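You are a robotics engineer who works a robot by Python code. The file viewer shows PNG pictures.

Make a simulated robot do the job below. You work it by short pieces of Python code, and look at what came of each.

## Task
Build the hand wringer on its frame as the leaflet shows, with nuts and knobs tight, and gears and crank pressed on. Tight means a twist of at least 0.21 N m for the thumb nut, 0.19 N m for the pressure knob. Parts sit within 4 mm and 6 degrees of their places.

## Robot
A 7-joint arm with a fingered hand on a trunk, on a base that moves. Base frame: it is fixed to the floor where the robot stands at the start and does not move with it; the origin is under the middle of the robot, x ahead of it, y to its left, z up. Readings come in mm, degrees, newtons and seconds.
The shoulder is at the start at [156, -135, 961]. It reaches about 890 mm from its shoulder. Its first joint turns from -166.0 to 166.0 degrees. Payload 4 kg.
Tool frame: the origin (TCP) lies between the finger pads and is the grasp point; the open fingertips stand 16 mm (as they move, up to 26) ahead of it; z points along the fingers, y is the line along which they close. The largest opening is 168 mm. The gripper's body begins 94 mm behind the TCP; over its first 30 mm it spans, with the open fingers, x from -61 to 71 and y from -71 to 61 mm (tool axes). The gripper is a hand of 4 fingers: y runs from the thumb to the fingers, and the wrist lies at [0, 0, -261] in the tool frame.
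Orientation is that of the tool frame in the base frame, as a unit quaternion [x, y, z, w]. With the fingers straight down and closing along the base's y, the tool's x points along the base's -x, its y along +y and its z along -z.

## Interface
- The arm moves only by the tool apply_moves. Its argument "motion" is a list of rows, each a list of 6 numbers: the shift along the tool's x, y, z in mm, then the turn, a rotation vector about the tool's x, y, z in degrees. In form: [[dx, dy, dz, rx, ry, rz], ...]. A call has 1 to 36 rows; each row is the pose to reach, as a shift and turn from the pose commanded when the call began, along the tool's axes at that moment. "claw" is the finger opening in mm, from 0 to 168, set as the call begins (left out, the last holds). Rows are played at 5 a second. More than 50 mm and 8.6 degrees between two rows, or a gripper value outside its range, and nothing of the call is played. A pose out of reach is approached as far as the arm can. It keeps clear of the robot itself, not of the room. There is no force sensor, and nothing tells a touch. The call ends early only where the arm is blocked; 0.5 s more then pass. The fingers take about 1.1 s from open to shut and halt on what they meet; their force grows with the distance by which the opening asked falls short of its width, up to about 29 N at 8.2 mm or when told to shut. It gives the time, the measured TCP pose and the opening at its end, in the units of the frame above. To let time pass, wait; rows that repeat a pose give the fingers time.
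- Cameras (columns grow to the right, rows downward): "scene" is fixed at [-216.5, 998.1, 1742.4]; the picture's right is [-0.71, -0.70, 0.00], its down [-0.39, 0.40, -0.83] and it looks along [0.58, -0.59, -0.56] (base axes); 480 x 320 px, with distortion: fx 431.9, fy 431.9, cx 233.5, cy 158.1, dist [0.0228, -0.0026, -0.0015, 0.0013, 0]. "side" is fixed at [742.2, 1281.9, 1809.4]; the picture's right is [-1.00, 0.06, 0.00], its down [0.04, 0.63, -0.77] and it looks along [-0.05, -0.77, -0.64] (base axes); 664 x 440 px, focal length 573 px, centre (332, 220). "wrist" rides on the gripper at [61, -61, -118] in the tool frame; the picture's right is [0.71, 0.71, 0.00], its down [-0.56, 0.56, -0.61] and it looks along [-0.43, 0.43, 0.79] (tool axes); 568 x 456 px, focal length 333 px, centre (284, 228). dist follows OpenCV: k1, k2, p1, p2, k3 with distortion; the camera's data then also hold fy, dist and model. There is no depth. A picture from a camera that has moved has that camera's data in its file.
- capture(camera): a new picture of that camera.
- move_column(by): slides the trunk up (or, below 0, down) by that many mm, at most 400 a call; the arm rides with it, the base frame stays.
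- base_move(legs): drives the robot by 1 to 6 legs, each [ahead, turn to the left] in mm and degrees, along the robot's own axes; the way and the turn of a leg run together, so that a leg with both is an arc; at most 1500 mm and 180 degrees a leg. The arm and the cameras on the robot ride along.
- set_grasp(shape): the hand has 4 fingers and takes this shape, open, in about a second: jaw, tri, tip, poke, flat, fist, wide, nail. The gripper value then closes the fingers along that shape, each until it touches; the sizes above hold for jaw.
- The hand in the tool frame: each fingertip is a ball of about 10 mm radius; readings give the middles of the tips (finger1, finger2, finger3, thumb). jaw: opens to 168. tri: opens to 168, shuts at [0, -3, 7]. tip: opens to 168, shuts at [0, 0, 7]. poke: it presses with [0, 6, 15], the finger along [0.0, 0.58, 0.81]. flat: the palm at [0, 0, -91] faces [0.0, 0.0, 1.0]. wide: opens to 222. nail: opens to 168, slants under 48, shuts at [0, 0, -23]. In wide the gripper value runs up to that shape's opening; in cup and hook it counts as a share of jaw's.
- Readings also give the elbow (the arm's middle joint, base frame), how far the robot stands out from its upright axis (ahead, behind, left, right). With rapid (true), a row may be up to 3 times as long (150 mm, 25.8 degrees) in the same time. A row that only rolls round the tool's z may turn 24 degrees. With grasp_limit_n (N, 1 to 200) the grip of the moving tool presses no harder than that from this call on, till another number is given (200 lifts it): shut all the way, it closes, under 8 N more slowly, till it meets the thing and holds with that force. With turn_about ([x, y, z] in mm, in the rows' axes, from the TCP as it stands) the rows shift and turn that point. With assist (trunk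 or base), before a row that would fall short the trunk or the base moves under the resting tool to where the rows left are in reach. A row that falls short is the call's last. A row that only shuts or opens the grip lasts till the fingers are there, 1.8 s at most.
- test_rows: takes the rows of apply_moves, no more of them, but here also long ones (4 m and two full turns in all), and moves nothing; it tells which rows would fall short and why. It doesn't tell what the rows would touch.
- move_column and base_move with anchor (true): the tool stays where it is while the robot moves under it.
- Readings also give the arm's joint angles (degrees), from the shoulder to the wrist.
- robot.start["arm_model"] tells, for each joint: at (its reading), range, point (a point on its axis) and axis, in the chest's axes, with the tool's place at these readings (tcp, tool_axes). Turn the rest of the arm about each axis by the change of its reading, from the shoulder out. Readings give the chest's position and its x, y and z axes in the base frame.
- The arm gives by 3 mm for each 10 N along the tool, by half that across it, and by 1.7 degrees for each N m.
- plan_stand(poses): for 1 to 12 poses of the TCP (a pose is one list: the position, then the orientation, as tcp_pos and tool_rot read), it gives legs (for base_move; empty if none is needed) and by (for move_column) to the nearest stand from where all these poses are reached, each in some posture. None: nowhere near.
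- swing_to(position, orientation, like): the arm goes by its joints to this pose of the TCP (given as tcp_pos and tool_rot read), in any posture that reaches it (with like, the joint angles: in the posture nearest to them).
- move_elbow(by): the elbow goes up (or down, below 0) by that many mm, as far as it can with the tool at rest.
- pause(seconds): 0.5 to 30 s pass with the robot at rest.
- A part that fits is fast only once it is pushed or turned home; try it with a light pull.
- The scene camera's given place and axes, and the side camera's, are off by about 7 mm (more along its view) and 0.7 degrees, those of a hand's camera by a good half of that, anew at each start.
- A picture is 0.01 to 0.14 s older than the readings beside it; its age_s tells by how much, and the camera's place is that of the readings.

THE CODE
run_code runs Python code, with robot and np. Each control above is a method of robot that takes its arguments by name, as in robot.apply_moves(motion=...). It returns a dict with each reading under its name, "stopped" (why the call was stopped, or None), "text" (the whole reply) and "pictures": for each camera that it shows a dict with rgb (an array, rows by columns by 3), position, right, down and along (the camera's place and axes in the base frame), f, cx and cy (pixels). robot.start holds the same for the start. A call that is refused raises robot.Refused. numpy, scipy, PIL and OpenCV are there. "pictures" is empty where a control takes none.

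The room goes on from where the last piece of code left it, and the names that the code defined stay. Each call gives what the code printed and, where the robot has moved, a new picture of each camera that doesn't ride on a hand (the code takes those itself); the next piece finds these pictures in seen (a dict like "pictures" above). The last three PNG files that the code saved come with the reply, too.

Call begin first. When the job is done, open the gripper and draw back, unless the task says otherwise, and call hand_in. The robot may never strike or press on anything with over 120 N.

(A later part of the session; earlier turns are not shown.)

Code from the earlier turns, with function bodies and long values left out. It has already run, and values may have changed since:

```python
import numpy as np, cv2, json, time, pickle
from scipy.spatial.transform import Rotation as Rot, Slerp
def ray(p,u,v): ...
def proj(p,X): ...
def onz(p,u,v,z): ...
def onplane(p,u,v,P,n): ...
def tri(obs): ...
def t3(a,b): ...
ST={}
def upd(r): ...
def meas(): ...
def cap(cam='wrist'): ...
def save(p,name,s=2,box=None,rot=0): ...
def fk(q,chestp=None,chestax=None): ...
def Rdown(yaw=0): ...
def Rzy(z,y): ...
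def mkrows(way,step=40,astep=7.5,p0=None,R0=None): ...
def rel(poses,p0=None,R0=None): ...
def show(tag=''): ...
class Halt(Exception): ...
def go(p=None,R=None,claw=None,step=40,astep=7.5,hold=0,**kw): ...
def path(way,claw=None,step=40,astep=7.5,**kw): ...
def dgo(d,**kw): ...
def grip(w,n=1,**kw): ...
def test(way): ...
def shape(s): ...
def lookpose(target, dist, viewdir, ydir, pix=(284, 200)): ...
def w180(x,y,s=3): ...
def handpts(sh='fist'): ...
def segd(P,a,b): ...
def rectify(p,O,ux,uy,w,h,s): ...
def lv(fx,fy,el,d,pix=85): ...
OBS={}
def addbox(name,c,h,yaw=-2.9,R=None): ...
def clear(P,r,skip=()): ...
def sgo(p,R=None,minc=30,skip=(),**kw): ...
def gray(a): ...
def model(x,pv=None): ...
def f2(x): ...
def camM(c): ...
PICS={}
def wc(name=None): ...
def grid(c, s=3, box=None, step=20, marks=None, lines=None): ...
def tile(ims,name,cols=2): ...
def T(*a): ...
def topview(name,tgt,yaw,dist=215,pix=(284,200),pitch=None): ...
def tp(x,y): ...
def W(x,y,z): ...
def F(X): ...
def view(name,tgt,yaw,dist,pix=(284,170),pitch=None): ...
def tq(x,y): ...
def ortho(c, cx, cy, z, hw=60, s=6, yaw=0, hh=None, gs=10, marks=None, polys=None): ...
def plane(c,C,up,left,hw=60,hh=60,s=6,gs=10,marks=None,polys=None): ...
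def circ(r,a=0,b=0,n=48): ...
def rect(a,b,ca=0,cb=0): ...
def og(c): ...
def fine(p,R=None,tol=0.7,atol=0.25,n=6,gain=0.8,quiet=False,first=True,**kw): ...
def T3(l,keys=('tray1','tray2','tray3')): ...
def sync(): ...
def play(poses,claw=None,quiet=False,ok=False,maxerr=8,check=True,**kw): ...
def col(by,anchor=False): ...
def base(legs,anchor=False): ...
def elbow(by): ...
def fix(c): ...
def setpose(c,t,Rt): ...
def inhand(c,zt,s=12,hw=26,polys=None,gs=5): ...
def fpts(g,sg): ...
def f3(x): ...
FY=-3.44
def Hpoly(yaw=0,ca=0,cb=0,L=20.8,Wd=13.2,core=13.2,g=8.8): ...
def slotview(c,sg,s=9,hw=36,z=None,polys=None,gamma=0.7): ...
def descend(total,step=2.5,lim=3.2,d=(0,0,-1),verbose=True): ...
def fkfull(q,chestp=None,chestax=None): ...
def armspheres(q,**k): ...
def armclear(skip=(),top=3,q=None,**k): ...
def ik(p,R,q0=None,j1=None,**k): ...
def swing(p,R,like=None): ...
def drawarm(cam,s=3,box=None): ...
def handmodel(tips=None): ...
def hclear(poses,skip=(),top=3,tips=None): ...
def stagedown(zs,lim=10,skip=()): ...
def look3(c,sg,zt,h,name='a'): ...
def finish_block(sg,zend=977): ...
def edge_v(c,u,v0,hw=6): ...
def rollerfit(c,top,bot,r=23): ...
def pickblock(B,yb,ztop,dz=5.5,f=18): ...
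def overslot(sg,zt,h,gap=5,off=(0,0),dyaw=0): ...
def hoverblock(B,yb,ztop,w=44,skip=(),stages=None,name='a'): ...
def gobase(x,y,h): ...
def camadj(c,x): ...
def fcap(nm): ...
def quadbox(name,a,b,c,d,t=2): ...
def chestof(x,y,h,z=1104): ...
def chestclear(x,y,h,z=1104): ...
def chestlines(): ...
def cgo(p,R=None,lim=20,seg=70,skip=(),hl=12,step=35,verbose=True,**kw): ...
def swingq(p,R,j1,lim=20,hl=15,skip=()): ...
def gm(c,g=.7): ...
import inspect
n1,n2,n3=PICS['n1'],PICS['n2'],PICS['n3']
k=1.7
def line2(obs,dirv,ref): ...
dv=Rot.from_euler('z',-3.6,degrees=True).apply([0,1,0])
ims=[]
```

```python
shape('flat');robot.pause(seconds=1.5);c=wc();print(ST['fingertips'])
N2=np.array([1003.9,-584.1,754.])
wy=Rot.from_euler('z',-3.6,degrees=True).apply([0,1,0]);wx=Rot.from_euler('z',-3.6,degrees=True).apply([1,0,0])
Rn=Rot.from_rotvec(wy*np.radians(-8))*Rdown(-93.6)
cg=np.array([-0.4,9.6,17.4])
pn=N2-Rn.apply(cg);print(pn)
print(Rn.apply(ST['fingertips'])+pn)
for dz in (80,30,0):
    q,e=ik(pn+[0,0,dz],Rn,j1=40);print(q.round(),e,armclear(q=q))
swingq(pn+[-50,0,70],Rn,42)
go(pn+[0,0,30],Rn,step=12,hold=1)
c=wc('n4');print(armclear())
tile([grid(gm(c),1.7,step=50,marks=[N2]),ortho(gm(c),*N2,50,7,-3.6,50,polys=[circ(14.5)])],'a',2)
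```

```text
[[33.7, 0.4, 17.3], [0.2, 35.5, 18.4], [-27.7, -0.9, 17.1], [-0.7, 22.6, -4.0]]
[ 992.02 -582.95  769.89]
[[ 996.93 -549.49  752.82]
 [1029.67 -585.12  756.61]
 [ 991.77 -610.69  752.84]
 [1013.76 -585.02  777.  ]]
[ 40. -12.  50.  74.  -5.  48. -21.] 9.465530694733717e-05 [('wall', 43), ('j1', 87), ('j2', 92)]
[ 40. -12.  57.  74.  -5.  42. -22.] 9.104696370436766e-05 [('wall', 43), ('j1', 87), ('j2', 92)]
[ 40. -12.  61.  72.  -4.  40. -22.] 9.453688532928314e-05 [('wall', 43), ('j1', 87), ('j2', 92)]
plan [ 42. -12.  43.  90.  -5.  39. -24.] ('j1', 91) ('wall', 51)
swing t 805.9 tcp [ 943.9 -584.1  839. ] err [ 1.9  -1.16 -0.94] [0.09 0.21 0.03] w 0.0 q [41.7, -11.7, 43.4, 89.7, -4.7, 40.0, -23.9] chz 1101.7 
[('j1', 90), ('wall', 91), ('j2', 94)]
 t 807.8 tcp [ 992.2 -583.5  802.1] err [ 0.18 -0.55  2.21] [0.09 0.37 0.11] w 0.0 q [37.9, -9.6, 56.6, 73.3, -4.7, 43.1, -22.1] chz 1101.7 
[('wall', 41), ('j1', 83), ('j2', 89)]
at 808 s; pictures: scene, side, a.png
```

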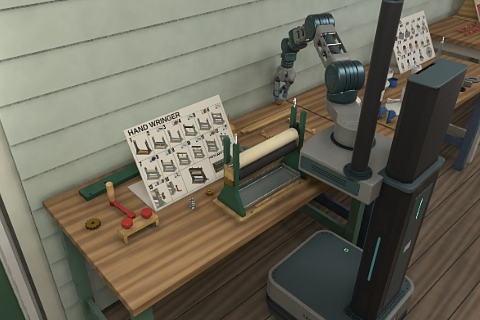

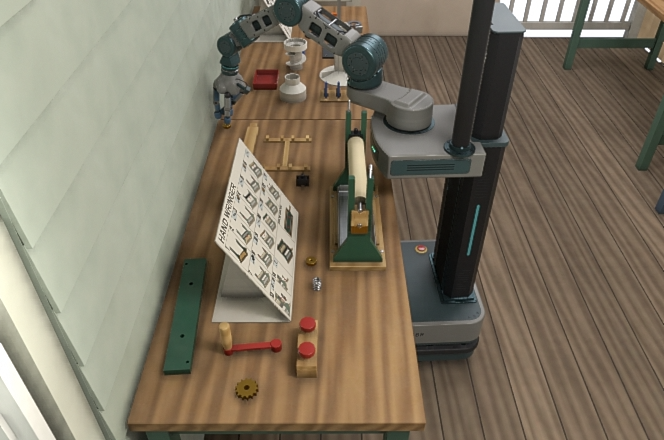

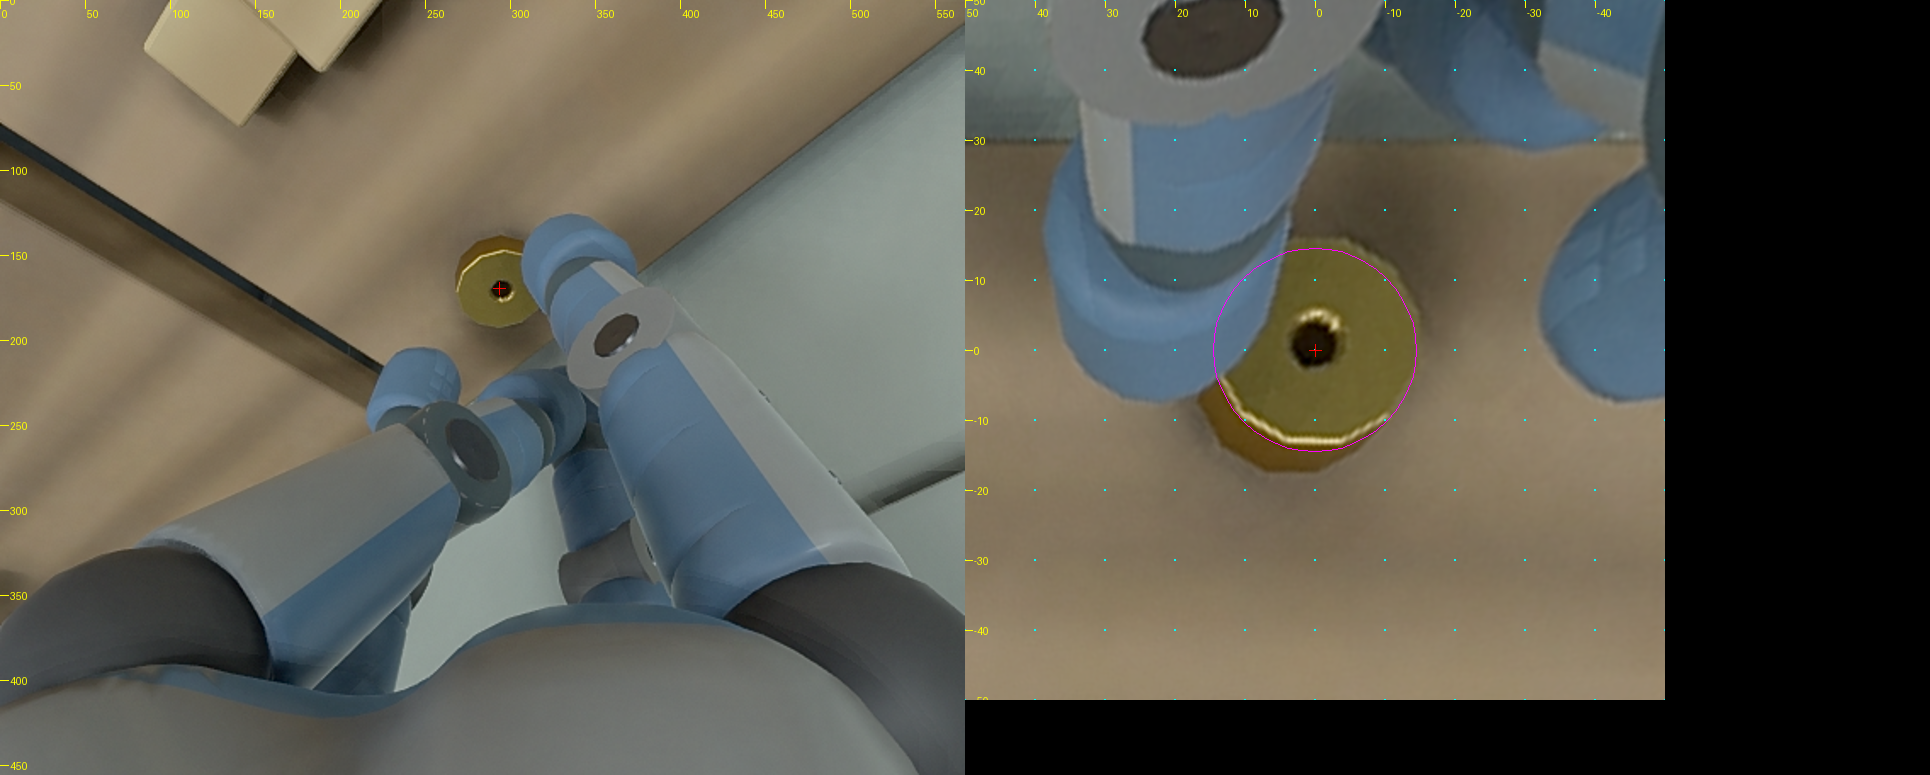

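```python
print(ST['fingertips'])
T_=np.array(ST['fingertips'])[:3]
A_=2*(T_[1:,:2]-T_[0,:2]);b_=(T_[1:,:2]**2).sum(1)-(T_[0,:2]**2).sum();cc=np.linalg.solve(A_,b_);print(cc,np.linalg.norm(T_[0,:2]-cc))
N2=np.array([1004.8,-584.1,754.])
cg=np.array([cc[0],cc[1]+1,17.4]);pn=N2-Rn.apply(cg);print(pn,Rn.apply(T_)+pn)
go(pn+[0,0,16],Rn,step=7,quiet=True)
ok=descend(16,2,lim=2.8)
c=wc('n5');print(ST['fingertips'])
tile([grid(gm(c),1.7,step=50,marks=[N2]),ortho(gm(c),*N2,50,7,-3.6,50,polys=[circ(14.5)])],'a',2)
```

```text
[[26.1, 0.0, 16.9], [0.3, 33.8, 17.5], [-25.0, 0.0, 17.2], [-0.7, 22.6, -4.0]]
[0.55 7.24] 26.557093895910594
[ 994.2  -583.98  770.08] [[ 998.19 -558.08  753.35]
 [1030.06 -585.94  757.46]
 [ 995.02 -609.09  753.05]]
[ 441.37 -570.62  785.5 ] [-0.42 -1.44  1.42] [0.09 0.37 0.11] 0.0
[ 441.33 -569.83  782.7 ] [-0.46 -0.64  0.62] [0.09 0.37 0.11] 0.0
[ 441.12 -569.74  781.1 ] [-0.67 -0.56  1.02] [0.09 0.21 0.11] 0.0
[ 440.47 -568.98  778.6 ] [-1.32  0.21  0.52] [0.09 0.37 0.11] 0.0
[ 442.47 -570.56  776.9 ] [ 0.68 -1.38  0.82] [0.09 0.37 0.11] 0.0
[ 441.23 -569.83  775.2 ] [-0.56 -0.65  1.12] [0.09 0.37 0.11] 0.0
[ 442.96 -570.33  772.9 ] [ 1.17 -1.15  0.82] [0.09 0.37 0.11] 0.0
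[ 440.79 -569.26  770.1 ] [-1.   -0.08  0.02] [0.09 0.37 0.11] 0.0
[[26.1, 0.0, 16.9], [0.3, 33.8, 17.5], [-25.0, 0.0, 17.2], [-0.7, 22.6, -4.0]]
at 813 s; pictures: scene, side, a.png
```

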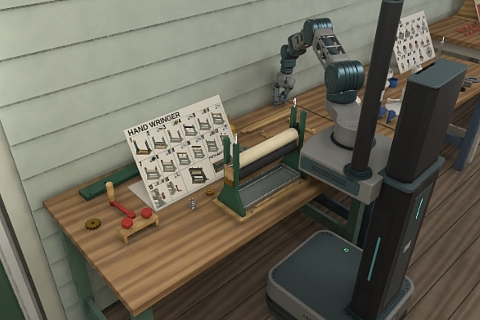

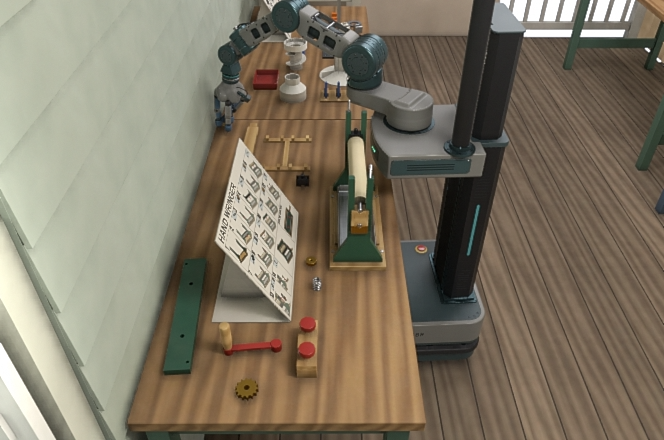

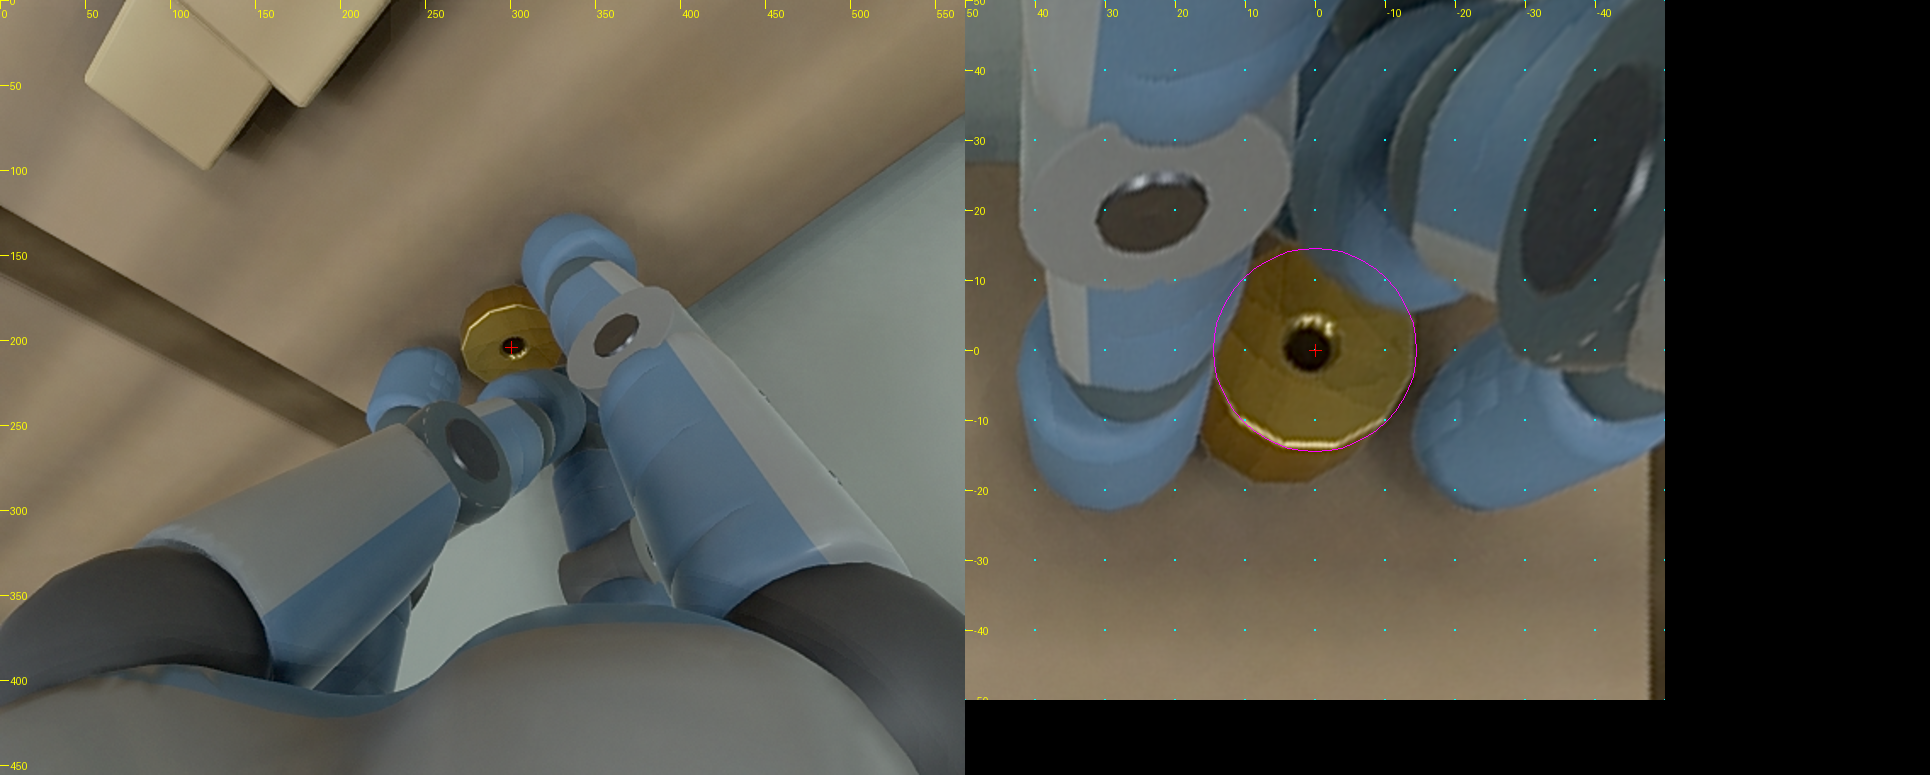

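```python
dgo([0,0,-1.5],quiet=True)
dgo(-wx*36,step=3,hold=1);print(ST['fingertips'])
c=wc('n6')
dgo(wx*1.5,quiet=True);dgo([0,0,30],step=6,quiet=True)
c2=wc('n7')
N2b=N2-wx*34
tile([grid(gm(c),1.7,step=50),ortho(gm(c2),*N2b,50,7,-3.6,50,polys=[circ(14.5)])],'a',2)
```

```text
t 816.5 tcp [ 957.2 -581.6  768.3] err [-1.07  0.12 -0.28] [0.09 0.21 0.11] w 0.0 q [39.7, -10.2, 55.6, 83.7, -4.3, 33.7, -24.2] chz 1101.7 
[[26.1, 0.0, 16.9], [0.3, 35.4, 18.1], [-25.0, 0.0, 17.2], [-0.7, 22.6, -4.0]]
at 819 s; pictures: scene, side, a.png
```

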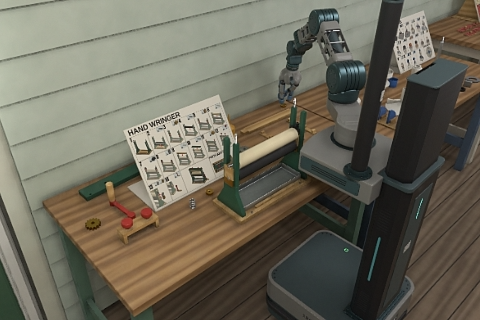

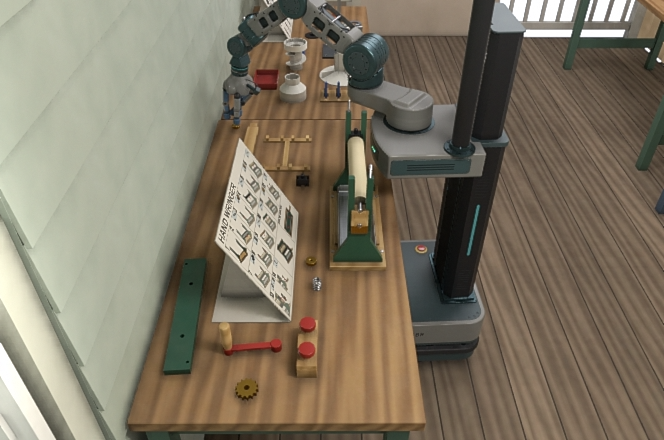

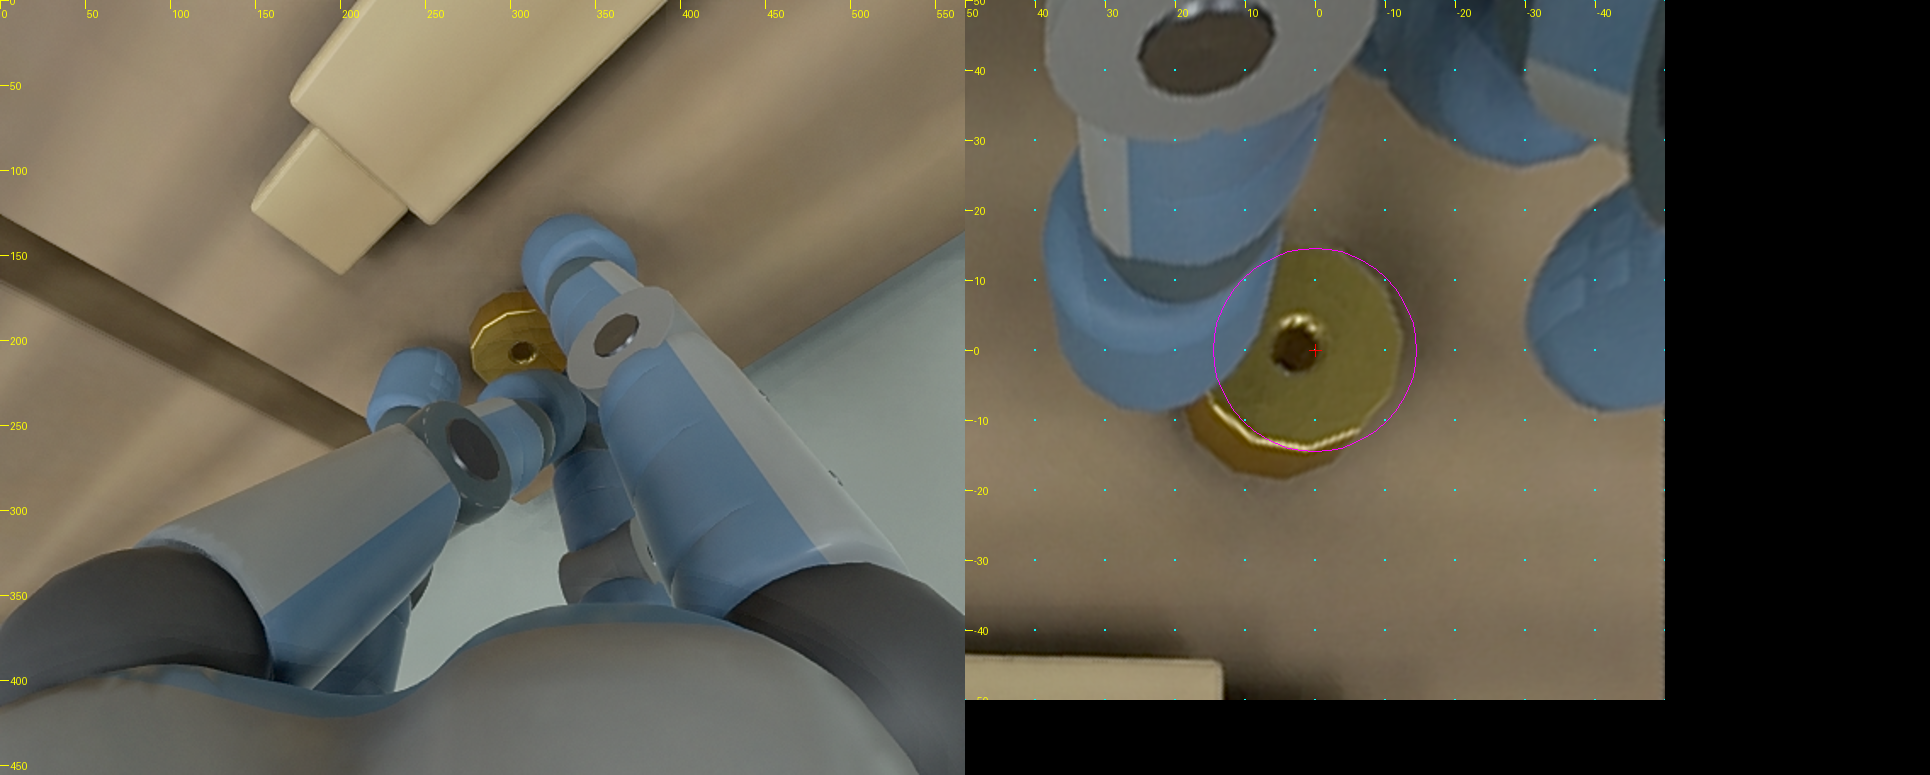

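```python
N2=N2b+wx*0.3+wy*2.3;print(N2)
go([930,-578,850],Rn,step=25,quiet=True)
swingq([880,-565,890],Rdown(-48.6),48)
shape('jaw');grip(44,4,quiet=True,grasp_limit_n=10)
R_=Rdown(-48.6)
print(hclear([([*N2[:2],758],R_)],top=4))
swingq([*N2[:2],810],R_,42,hl=8)
go([*N2[:2],782],R_,step=10,hold=1)
c=wc('n8');print(armclear())
tile([grid(gm(c),1.7,step=50,marks=[N2]),ortho(gm(c),*N2,50,7,-3.6,50,polys=[circ(14.5)])],'a',2)
```

```text
[ 971.31 -579.69  754.  ]
plan [ 48. -21.  32.  98.   0.  50. -69.] ('j1', 89) ('wall', 60)
swing t 821.1 tcp [ 880.7 -565.4  890.3] err [ 0.7 -0.4  0.3] [-0.3  -0.11  0.19] w 0.0 q [49.1, -22.9, 32.1, 97.3, 0.1, 50.3, -68.7] chz 1102.2 
[('j1', 98), ('j2', 102), ('postR', 103)]
[('table', 2), ('bar', 11), ('wall', 19), ('rack', 73)]
plan [ 42. -17.  58.  68.   0.  54. -67.] ('wall', 28) ('wall', 19)
swing t 826.1 tcp [ 972.3 -578.4  808.7] err [ 1.05  1.35 -1.3 ] [ 0.05  0.1  -0.06] w 42.9 q [40.9, -15.3, 58.5, 67.3, 0.0, 54.4, -67.8] chz 1102.2 
[('wall', 26), ('j1', 90), ('j2', 94)]
 t 827.3 tcp [ 971.8 -579.2  782.6] err [0.49 0.49 0.6 ] [ 0.    0.   -0.07] w 42.9 q [40.6, -14.9, 62.0, 66.5, 0.0, 51.4, -67.8] chz 1102.2 
[('wall', 27), ('j1', 89), ('j2', 94)]
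at 827 s; pictures: scene, side, a.png
```

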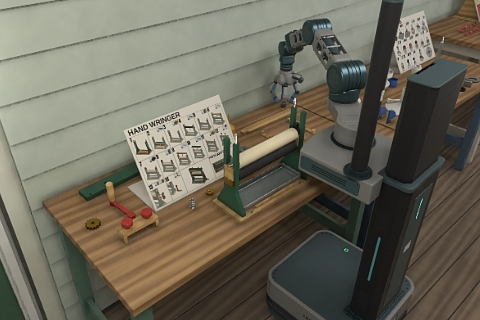

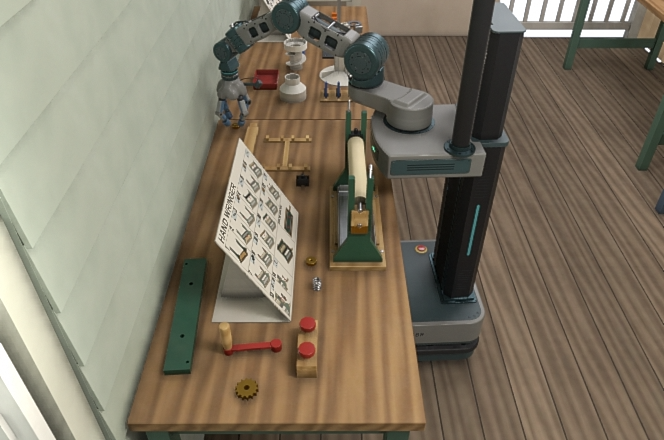

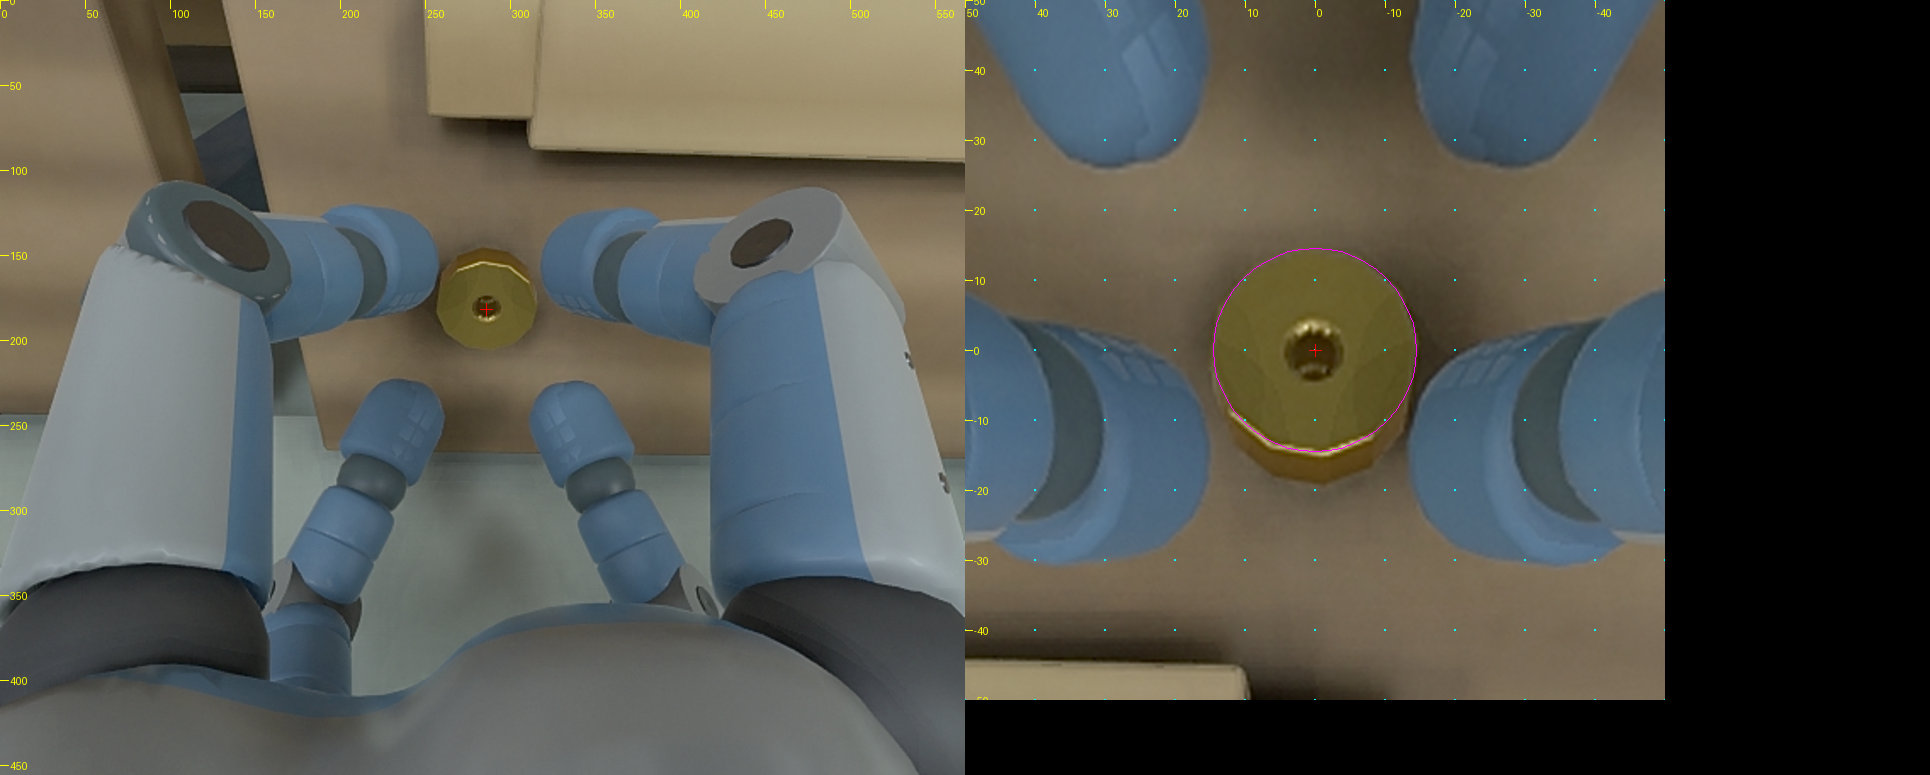

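```python
go([*N2[:2],763],R_,step=7,quiet=True)
descend(6,2,lim=2.2)
grip(0,3,grasp_limit_n=12,quiet=True);print(ST['grip_width'],ST['fingertips'])
c=wc('n9')
dgo([0,0,24],step=6,hold=1)
c2=wc('n10');print(ST['fingertips'])
tile([grid(gm(c),1.7,step=50),inhand(gm(c2),3.5,14,25,[circ(14.5)])],'a',2)
```

```text
[ 420.47 -567.77  762.2 ] [ 1.78 -1.51  1.2 ] [ 0.    0.   -0.07] 42.9
[ 418.74 -565.67  760.2 ] [0.05 0.59 1.2 ] [ 0.    0.   -0.07] 42.9
[ 420.15 -565.89  757.8 ] [1.47 0.38 0.8 ] [ 0.    0.   -0.07] 42.9
22.0 [[20.9, -0.1, 5.5], [0.2, 21.9, 6.5], [-21.2, -0.1, 5.8], [-0.1, -19.1, 7.0]]
 t 832.7 tcp [ 970.4 -579.6  782.5] err [-0.91  0.09  1.5 ] [ 0.    0.   -0.07] w 22.0 q [40.4, -14.6, 62.1, 66.7, 0.0, 51.2, -68.0] chz 1102.2 
[[19.9, -0.7, 5.9], [0.2, 21.9, 6.5], [-21.2, -0.1, 5.8], [-0.1, -19.1, 7.0]]
at 833 s; pictures: scene, side, a.png
```

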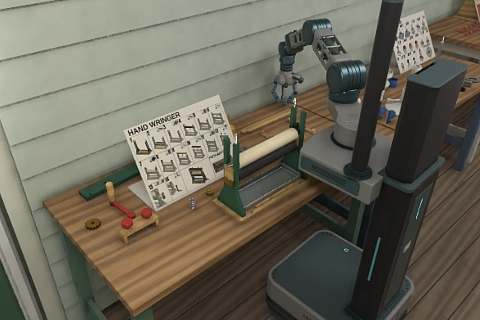

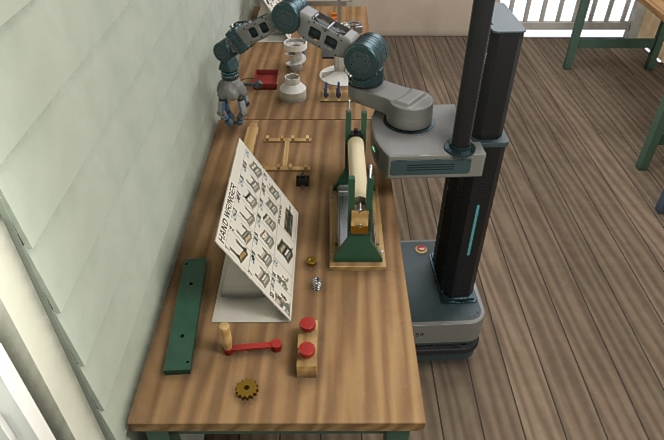

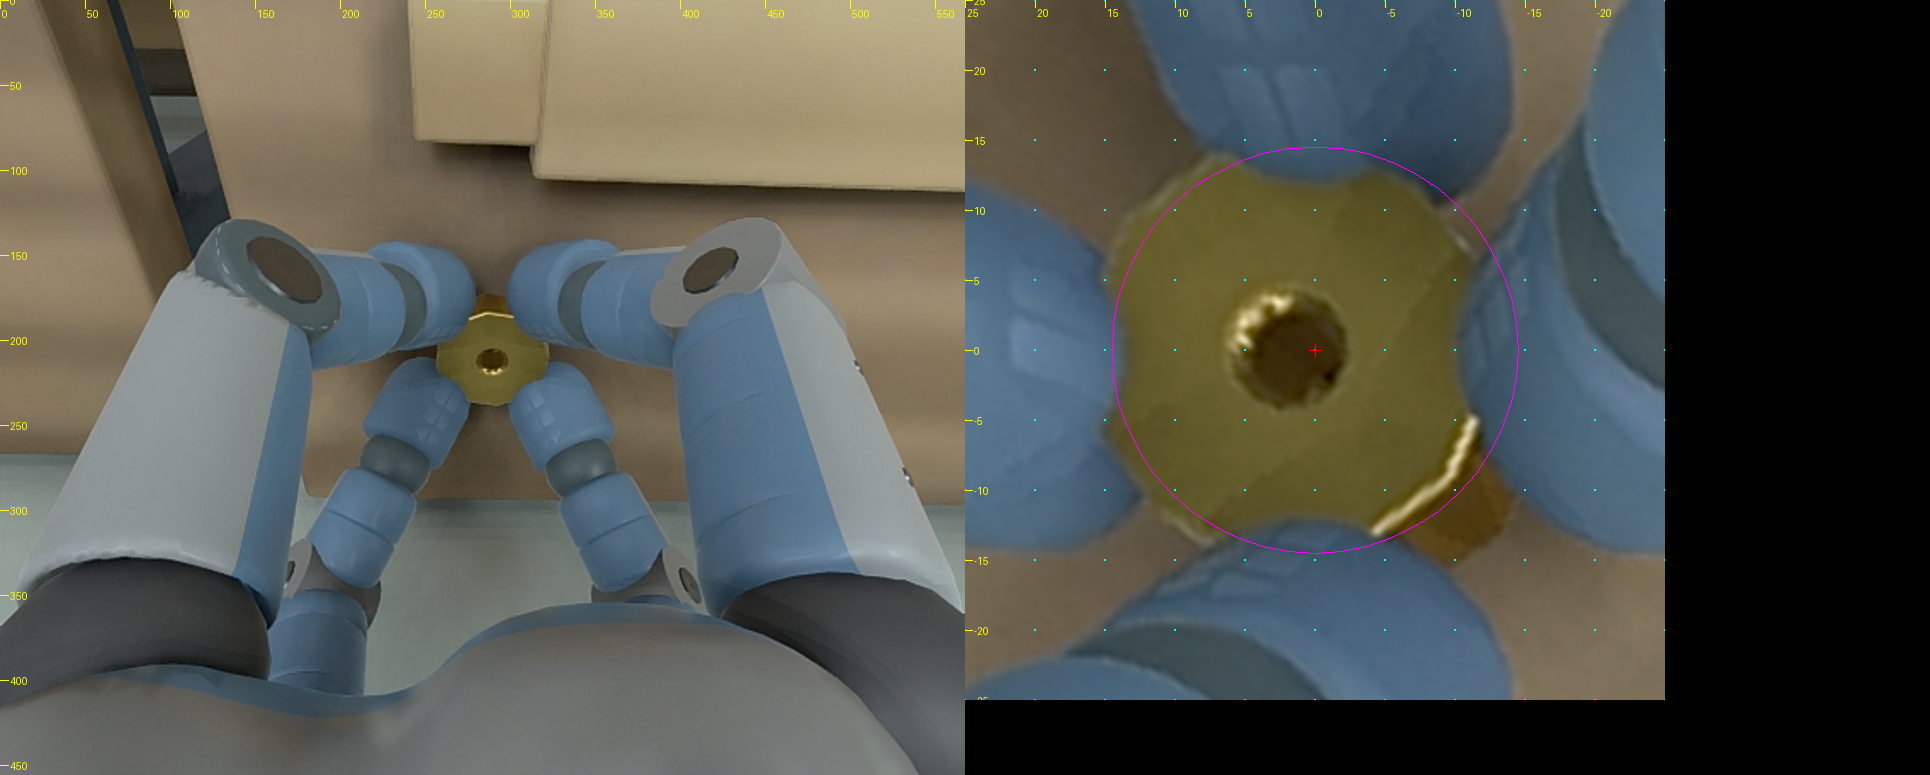

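```python
go([950,-575,850],R_,step=20,quiet=True)
swingq([850,-480,930],R_,50)
base([[-190,0]])
print(armclear(),ST['grip_width'])
for xy in [(560,-400),(600,-420),(540,-370)]:
    p=[*xy,758];q,e=ik(p,R_);print(xy,q.round(),e,armclear(q=q),hclear([(p,R_)],skip=('table',)))
for p,R in [([735,-213.6,761],Rdown(-3.5)),([831.5,-144,758],Rdown(-48)),([464.5,-578,765],Rdown(0))]:
    q,e=ik(p,R);print(p,q.round(),e,armclear(q=q))
```

```text
plan [ 50. -34.  17. 112.   0.  51. -58.] ('wall', 48) ('wall', 42)
swing t 835.7 tcp [ 849.1 -481.   930.2] err [-0.9 -1.   0.2] [-0.15 -0.06 -0.07] w 21.8 q [47.4, -30.5, 15.9, 113.2, 0.1, 50.8, -59.2] chz 1101.3 
[('j1', 96), ('j2', 100), ('postR', 103)]
base t 837.9 tcp [ 660.5 -475.3  930.1] err [-0.5 -0.3  0.1] [0.03 0.03 0.01] w 21.4 q [47.3, -30.4, 15.9, 113.1, 0.0, 51.0, -59.1] chz 1100.4 
[150.4, -248.2, -0.5]
[('table', 164), ('postR', 219), ('spr2', 220)] 21.4
(560, -400) [ 50. -44.  33. 140.   0.   6. -47.] 0.0007884939425038264 [('table', 167), ('j1', 169), ('j2', 172)] [('rack', 90), ('spr2', 125), ('j1', 148)]
(600, -420) [ 48. -38.  36. 132.   0.  12. -51.] 0.00012846471317450904 [('table', 165), ('rack', 167), ('j1', 188)] [('rack', 53), ('spr2', 126), ('j1', 164)]
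(540, -370) [ 48. -49.  32. 146.   0.   2. -41.] 0.00014319685215631765 [('j1', 142), ('j2', 146), ('blkR', 151)] [('rack', 111), ('j1', 118), ('j2', 141)]
[735, -213.6, 761] [ 27. -44.  47. 103.   0.  30. -70.] 3.82314015321806e-05 [('studR', 60), ('postR', 64), ('blkR', 91)]
[831.5, -144, 758] [  7. -23.  60.  76.   0.  44. -27.] 0.004854387306241935 [('leaf', 41), ('studR', 72), ('oil2', 79)]
[464.5, -578, 765] [  86.  -51.   36.  129.    0.   15. -125.] 0.004119144968312168 [('nb', 106), ('spr2', 141), ('table', 176)]
at 838 s; pictures: scene, side
```

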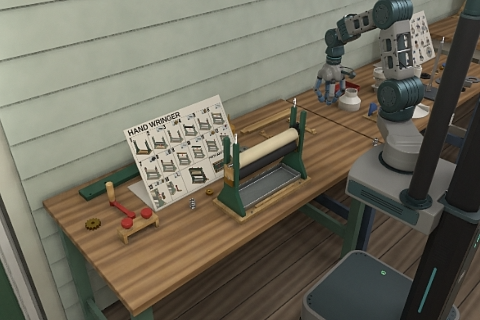

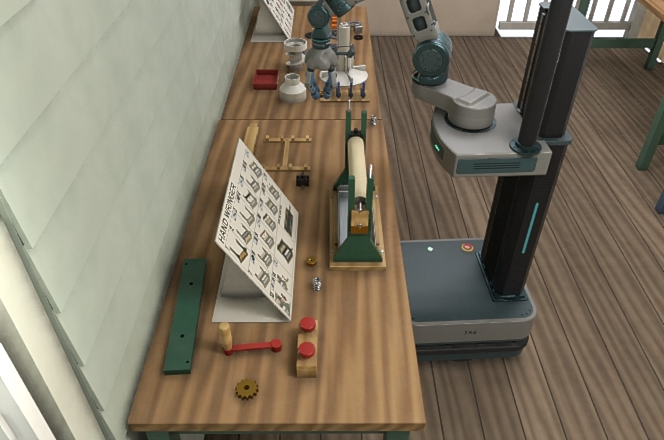

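```python
cgo([590,-420,830],R_,verbose=False)
go([590,-420,764],R_,step=12,quiet=True);print(armclear())
descend(6,2,lim=2.2)
grip(44,4,quiet=True)
dgo([0,0,25],step=8,hold=1)
c=wc('n11');N2=np.array([590,-420,754.])
tile([grid(gm(c),1.7,step=50,marks=[N2]),ortho(gm(c),*N2,50,7,-3.6,50,polys=[circ(14.5)])],'a',2)
```

```text
[('table', 163), ('rack', 177), ('j1', 189)]
[  28.54 -429.04  761.5 ] [ 0.06  0.7  -0.5 ] [0.   0.   0.29] 21.3
[  28.01 -430.37  758.9 ] [-0.46 -0.63 -1.1 ] [0.   0.   0.29] 21.7
[  28.45 -429.35  757.1 ] [-0.02  0.4  -0.9 ] [0.   0.   0.29] 21.7
 t 846.7 tcp [ 590.2 -420.4  784.4] err [ 0.2 -0.4  1.4] [0.   0.   0.29] w 44.4 q [46.3, -35.4, 29.1, 136.0, 0.0, 14.8, -53.0] chz 1100.4
at 847 s; pictures: scene, side, a.png
```

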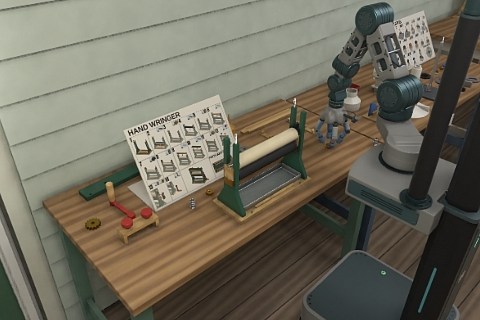

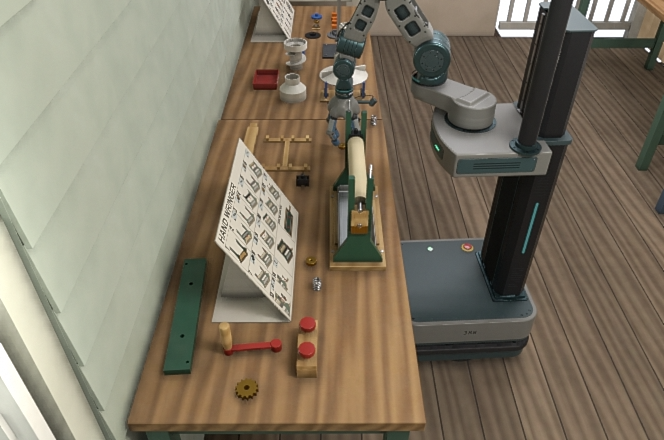

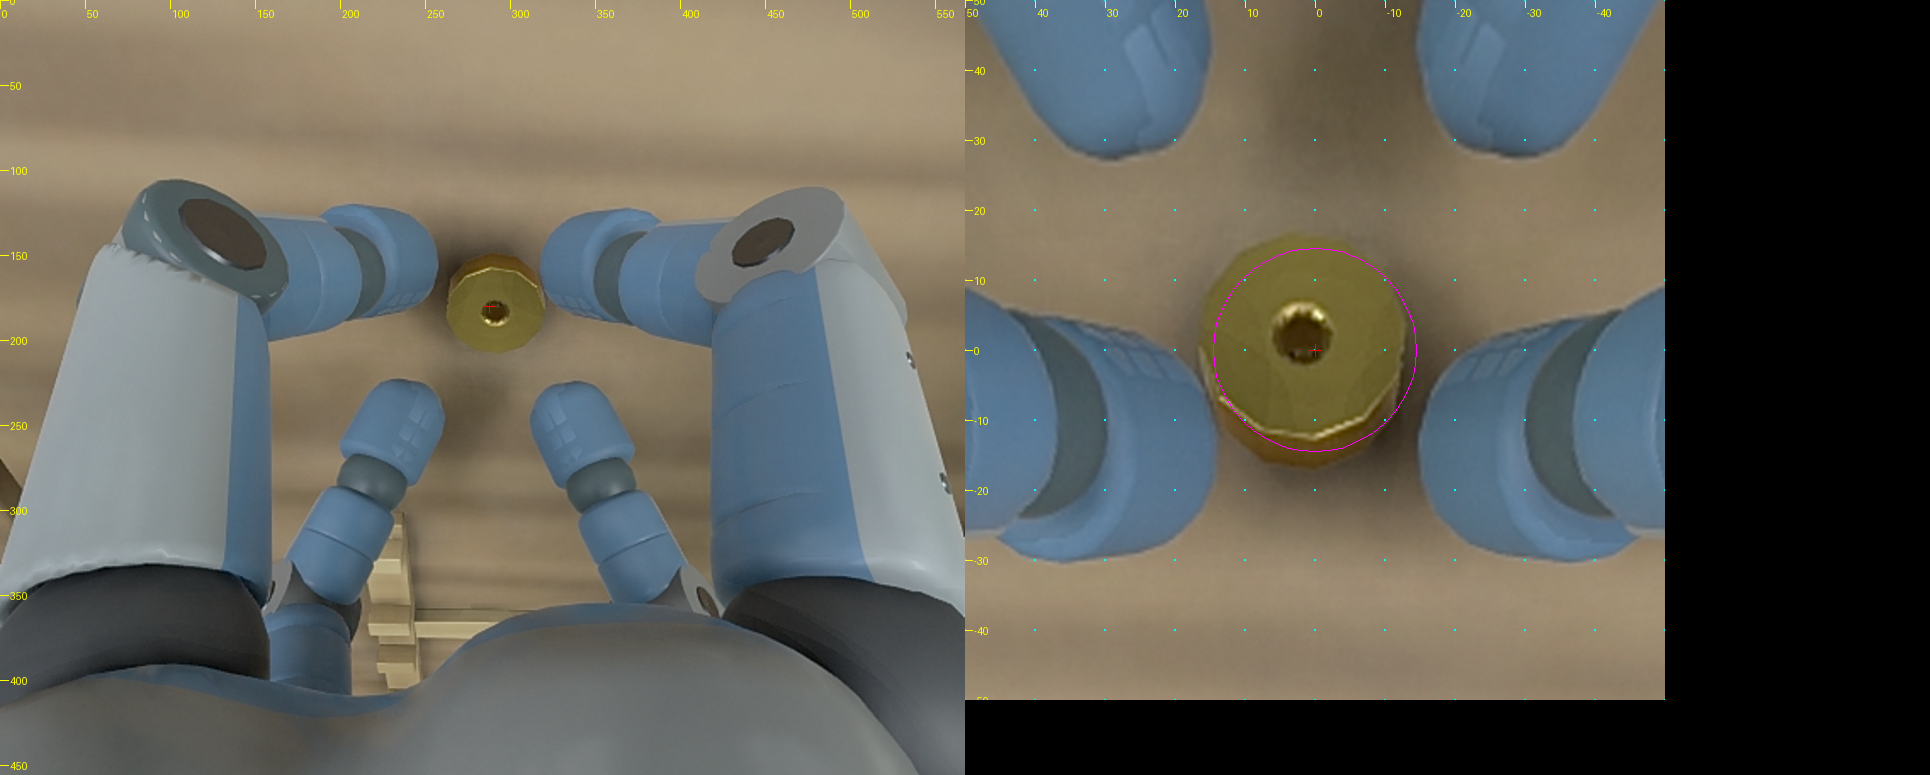

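```python
N2=np.array([592.2,-418.3,754.]);addbox('nut2',[592.2,-418.3,746],[15,15,9])
go([600,-410,880],R_,step=25,quiet=True)
swingq([720,-330,900],Rdown(-3.5),38)
shape('tip');grip(44,4,quiet=True,grasp_limit_n=18)
B=np.array([735.1,-213.6]);yb=-3.5
print(hclear([([*B,z],Rdown(yb)) for z in np.arange(761,900,10)],skip=('table',),top=4))
swingq([*B,860],Rdown(yb),30,hl=10)
go([*B,792],Rdown(yb),step=15,hold=1);print(armclear())
c=wc('h1')
tile([ortho(gm(c),*B,763.7,30,10,yb,30,gs=5,polys=[Hpoly(0)]),grid(gm(c),1.3,step=50)],'a',2)
```

```text
plan [ 38. -42.  24. 108.   0.  48. -83.] ('table', 156) ('nut2', 107)
swing t 849.3 tcp [ 719.3 -329.6  900.7] err [-0.7  0.4  0.7] [-0.   -0.11  0.08] w 44.4 q [35.5, -38.1, 23.1, 109.4, 0.0, 47.3, -84.3] chz 1100.4 
[('table', 155), ('studR', 171), ('postR', 173)]
[('j1', 20), ('rack', 21), ('fbase', 26), ('j2', 33)]
plan [ 30. -48.  32. 104.   0.  44. -69.] ('studR', 93) ('j1', 21)
swing t 854.1 tcp [ 736.3 -213.7  860.5] err [1.3  0.05 0.5 ] [-0.12 -0.11 -0.04] w 44.8 q [27.2, -44.3, 31.7, 105.2, 0.2, 43.1, -70.1] chz 1100.8 
[('studR', 92), ('postR', 99), ('blkR', 118)]
 t 855.5 tcp [ 735.3 -211.9  792.4] err [0.2 1.7 0.4] [ 0.11 -0.    0.06] w 44.8 q [26.6, -43.4, 41.8, 104.9, 0.0, 33.2, -70.3] chz 1100.8 
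[('studR', 65), ('postR', 76), ('blkR', 104)]
at 856 s; pictures: scene, side, a.png
```

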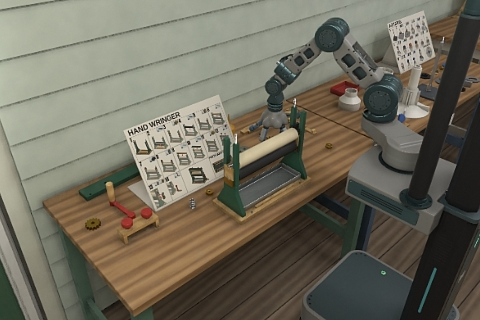

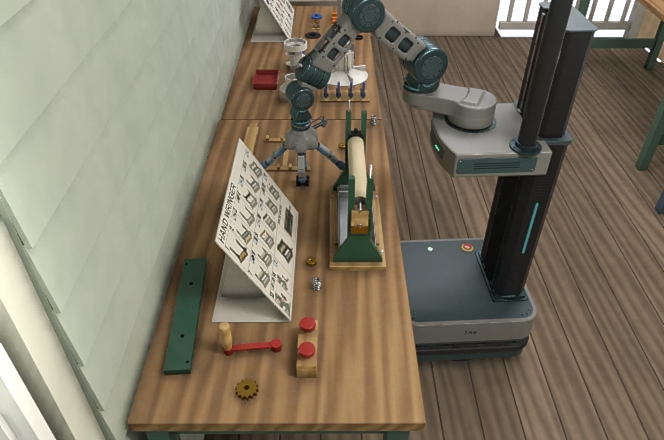

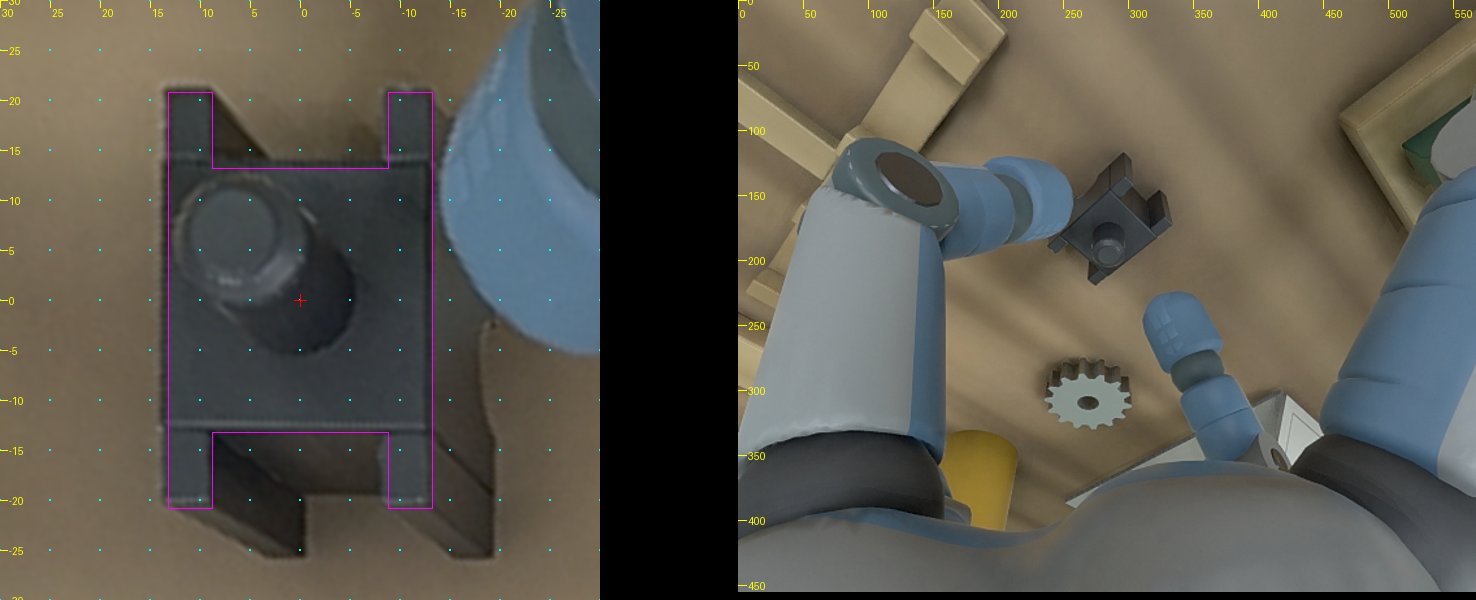

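```python
B=B+[0.5,0.4]
zt=pickblock(B,yb,763.7,dz=2.5)
c=wc('h4');print(armclear())
for z in (1110,1060,980):
    q,e=ik(W(0,160,z),Rdown(FY),j1=None);print(z,q.round(),e,armclear(q=q))
    for j in (-10,-30,-50):
        q,e=ik(W(0,160,z),Rdown(FY),j1=j);print('  ',q.round(),round(e,1),armclear(q=q))
tile([inhand(gm(c),zt,12,26,[Hpoly()]),grid(gm(c),1.3,step=50)],'a',2)
```

```text
t 856.8 tcp [ 735.5 -213.6  760.5] err [-0.1 -0.4 -0.7] [-0.   -0.11  0.06] w 44.8 q [28.7, -46.0, 47.8, 102.0, 0.1, 30.1, -69.7] chz 1102.6 
24.6 [[106.2, 0.4, 0.0], [0.4, 22.2, 6.6], [-106.8, -1.0, 0.7], [-0.1, -18.1, 6.1]]
zt -2.7060132657970826
[('studR', 65), ('postR', 76), ('blkR', 105)]
1110 [-29. -28.  21.  69.  13.  90. -42.] 0.0014369652081786355 [('postR', 108), ('blkR', 128), ('roll2', 130)]
   [-10. -51.  30.  55.  -0.  95. -26.] 0.0 [('postR', 106), ('blkR', 118), ('j2', 126)]
   [-30. -25.  20.  70.   2.  90. -33.] 0.0 [('postR', 109), ('blkR', 129), ('roll2', 131)]
   [-50.   3.  17.  74.   0.  89. -40.] 0.0 [('postR', 144), ('roll2', 166), ('blkR', 168)]
1060 [-14. -46.  26.  71.   0.  83. -27.] 0.00024283680866010239 [('postR', 104), ('blkR', 117), ('roll2', 126)]
   [-10. -51.  29.  67.   0.  84. -26.] 0.0 [('postR', 106), ('blkR', 118), ('j2', 126)]
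   [-30. -25.  20.  81.   0.  80. -32.] 0.0 [('postR', 109), ('blkR', 129), ('roll2', 131)]
   [-50.   3.  17.  84.   0.  79. -40.] 0.0 [('postR', 144), ('studL', 146), ('roll2', 166)]
980 [-10. -51.  31.  80.   0.  69. -26.] 0.00010985319063359737 [('studL', 66), ('postL', 100), ('postR', 106)]
   [-10. -51.  31.  80.   0.  69. -26.] 0.0 [('studL', 66), ('postL', 100), ('postR', 106)]
   [-30. -25.  23.  92.   0.  65. -32.] 0.0 [('studL', 66), ('postL', 100), ('postR', 109)]
   [-50.   3.  21.  95.   0.  64. -40.] 0.0 [('studL', 66), ('postL', 100), ('postR', 144)]
at 860 s; pictures: scene, side, a.png
```

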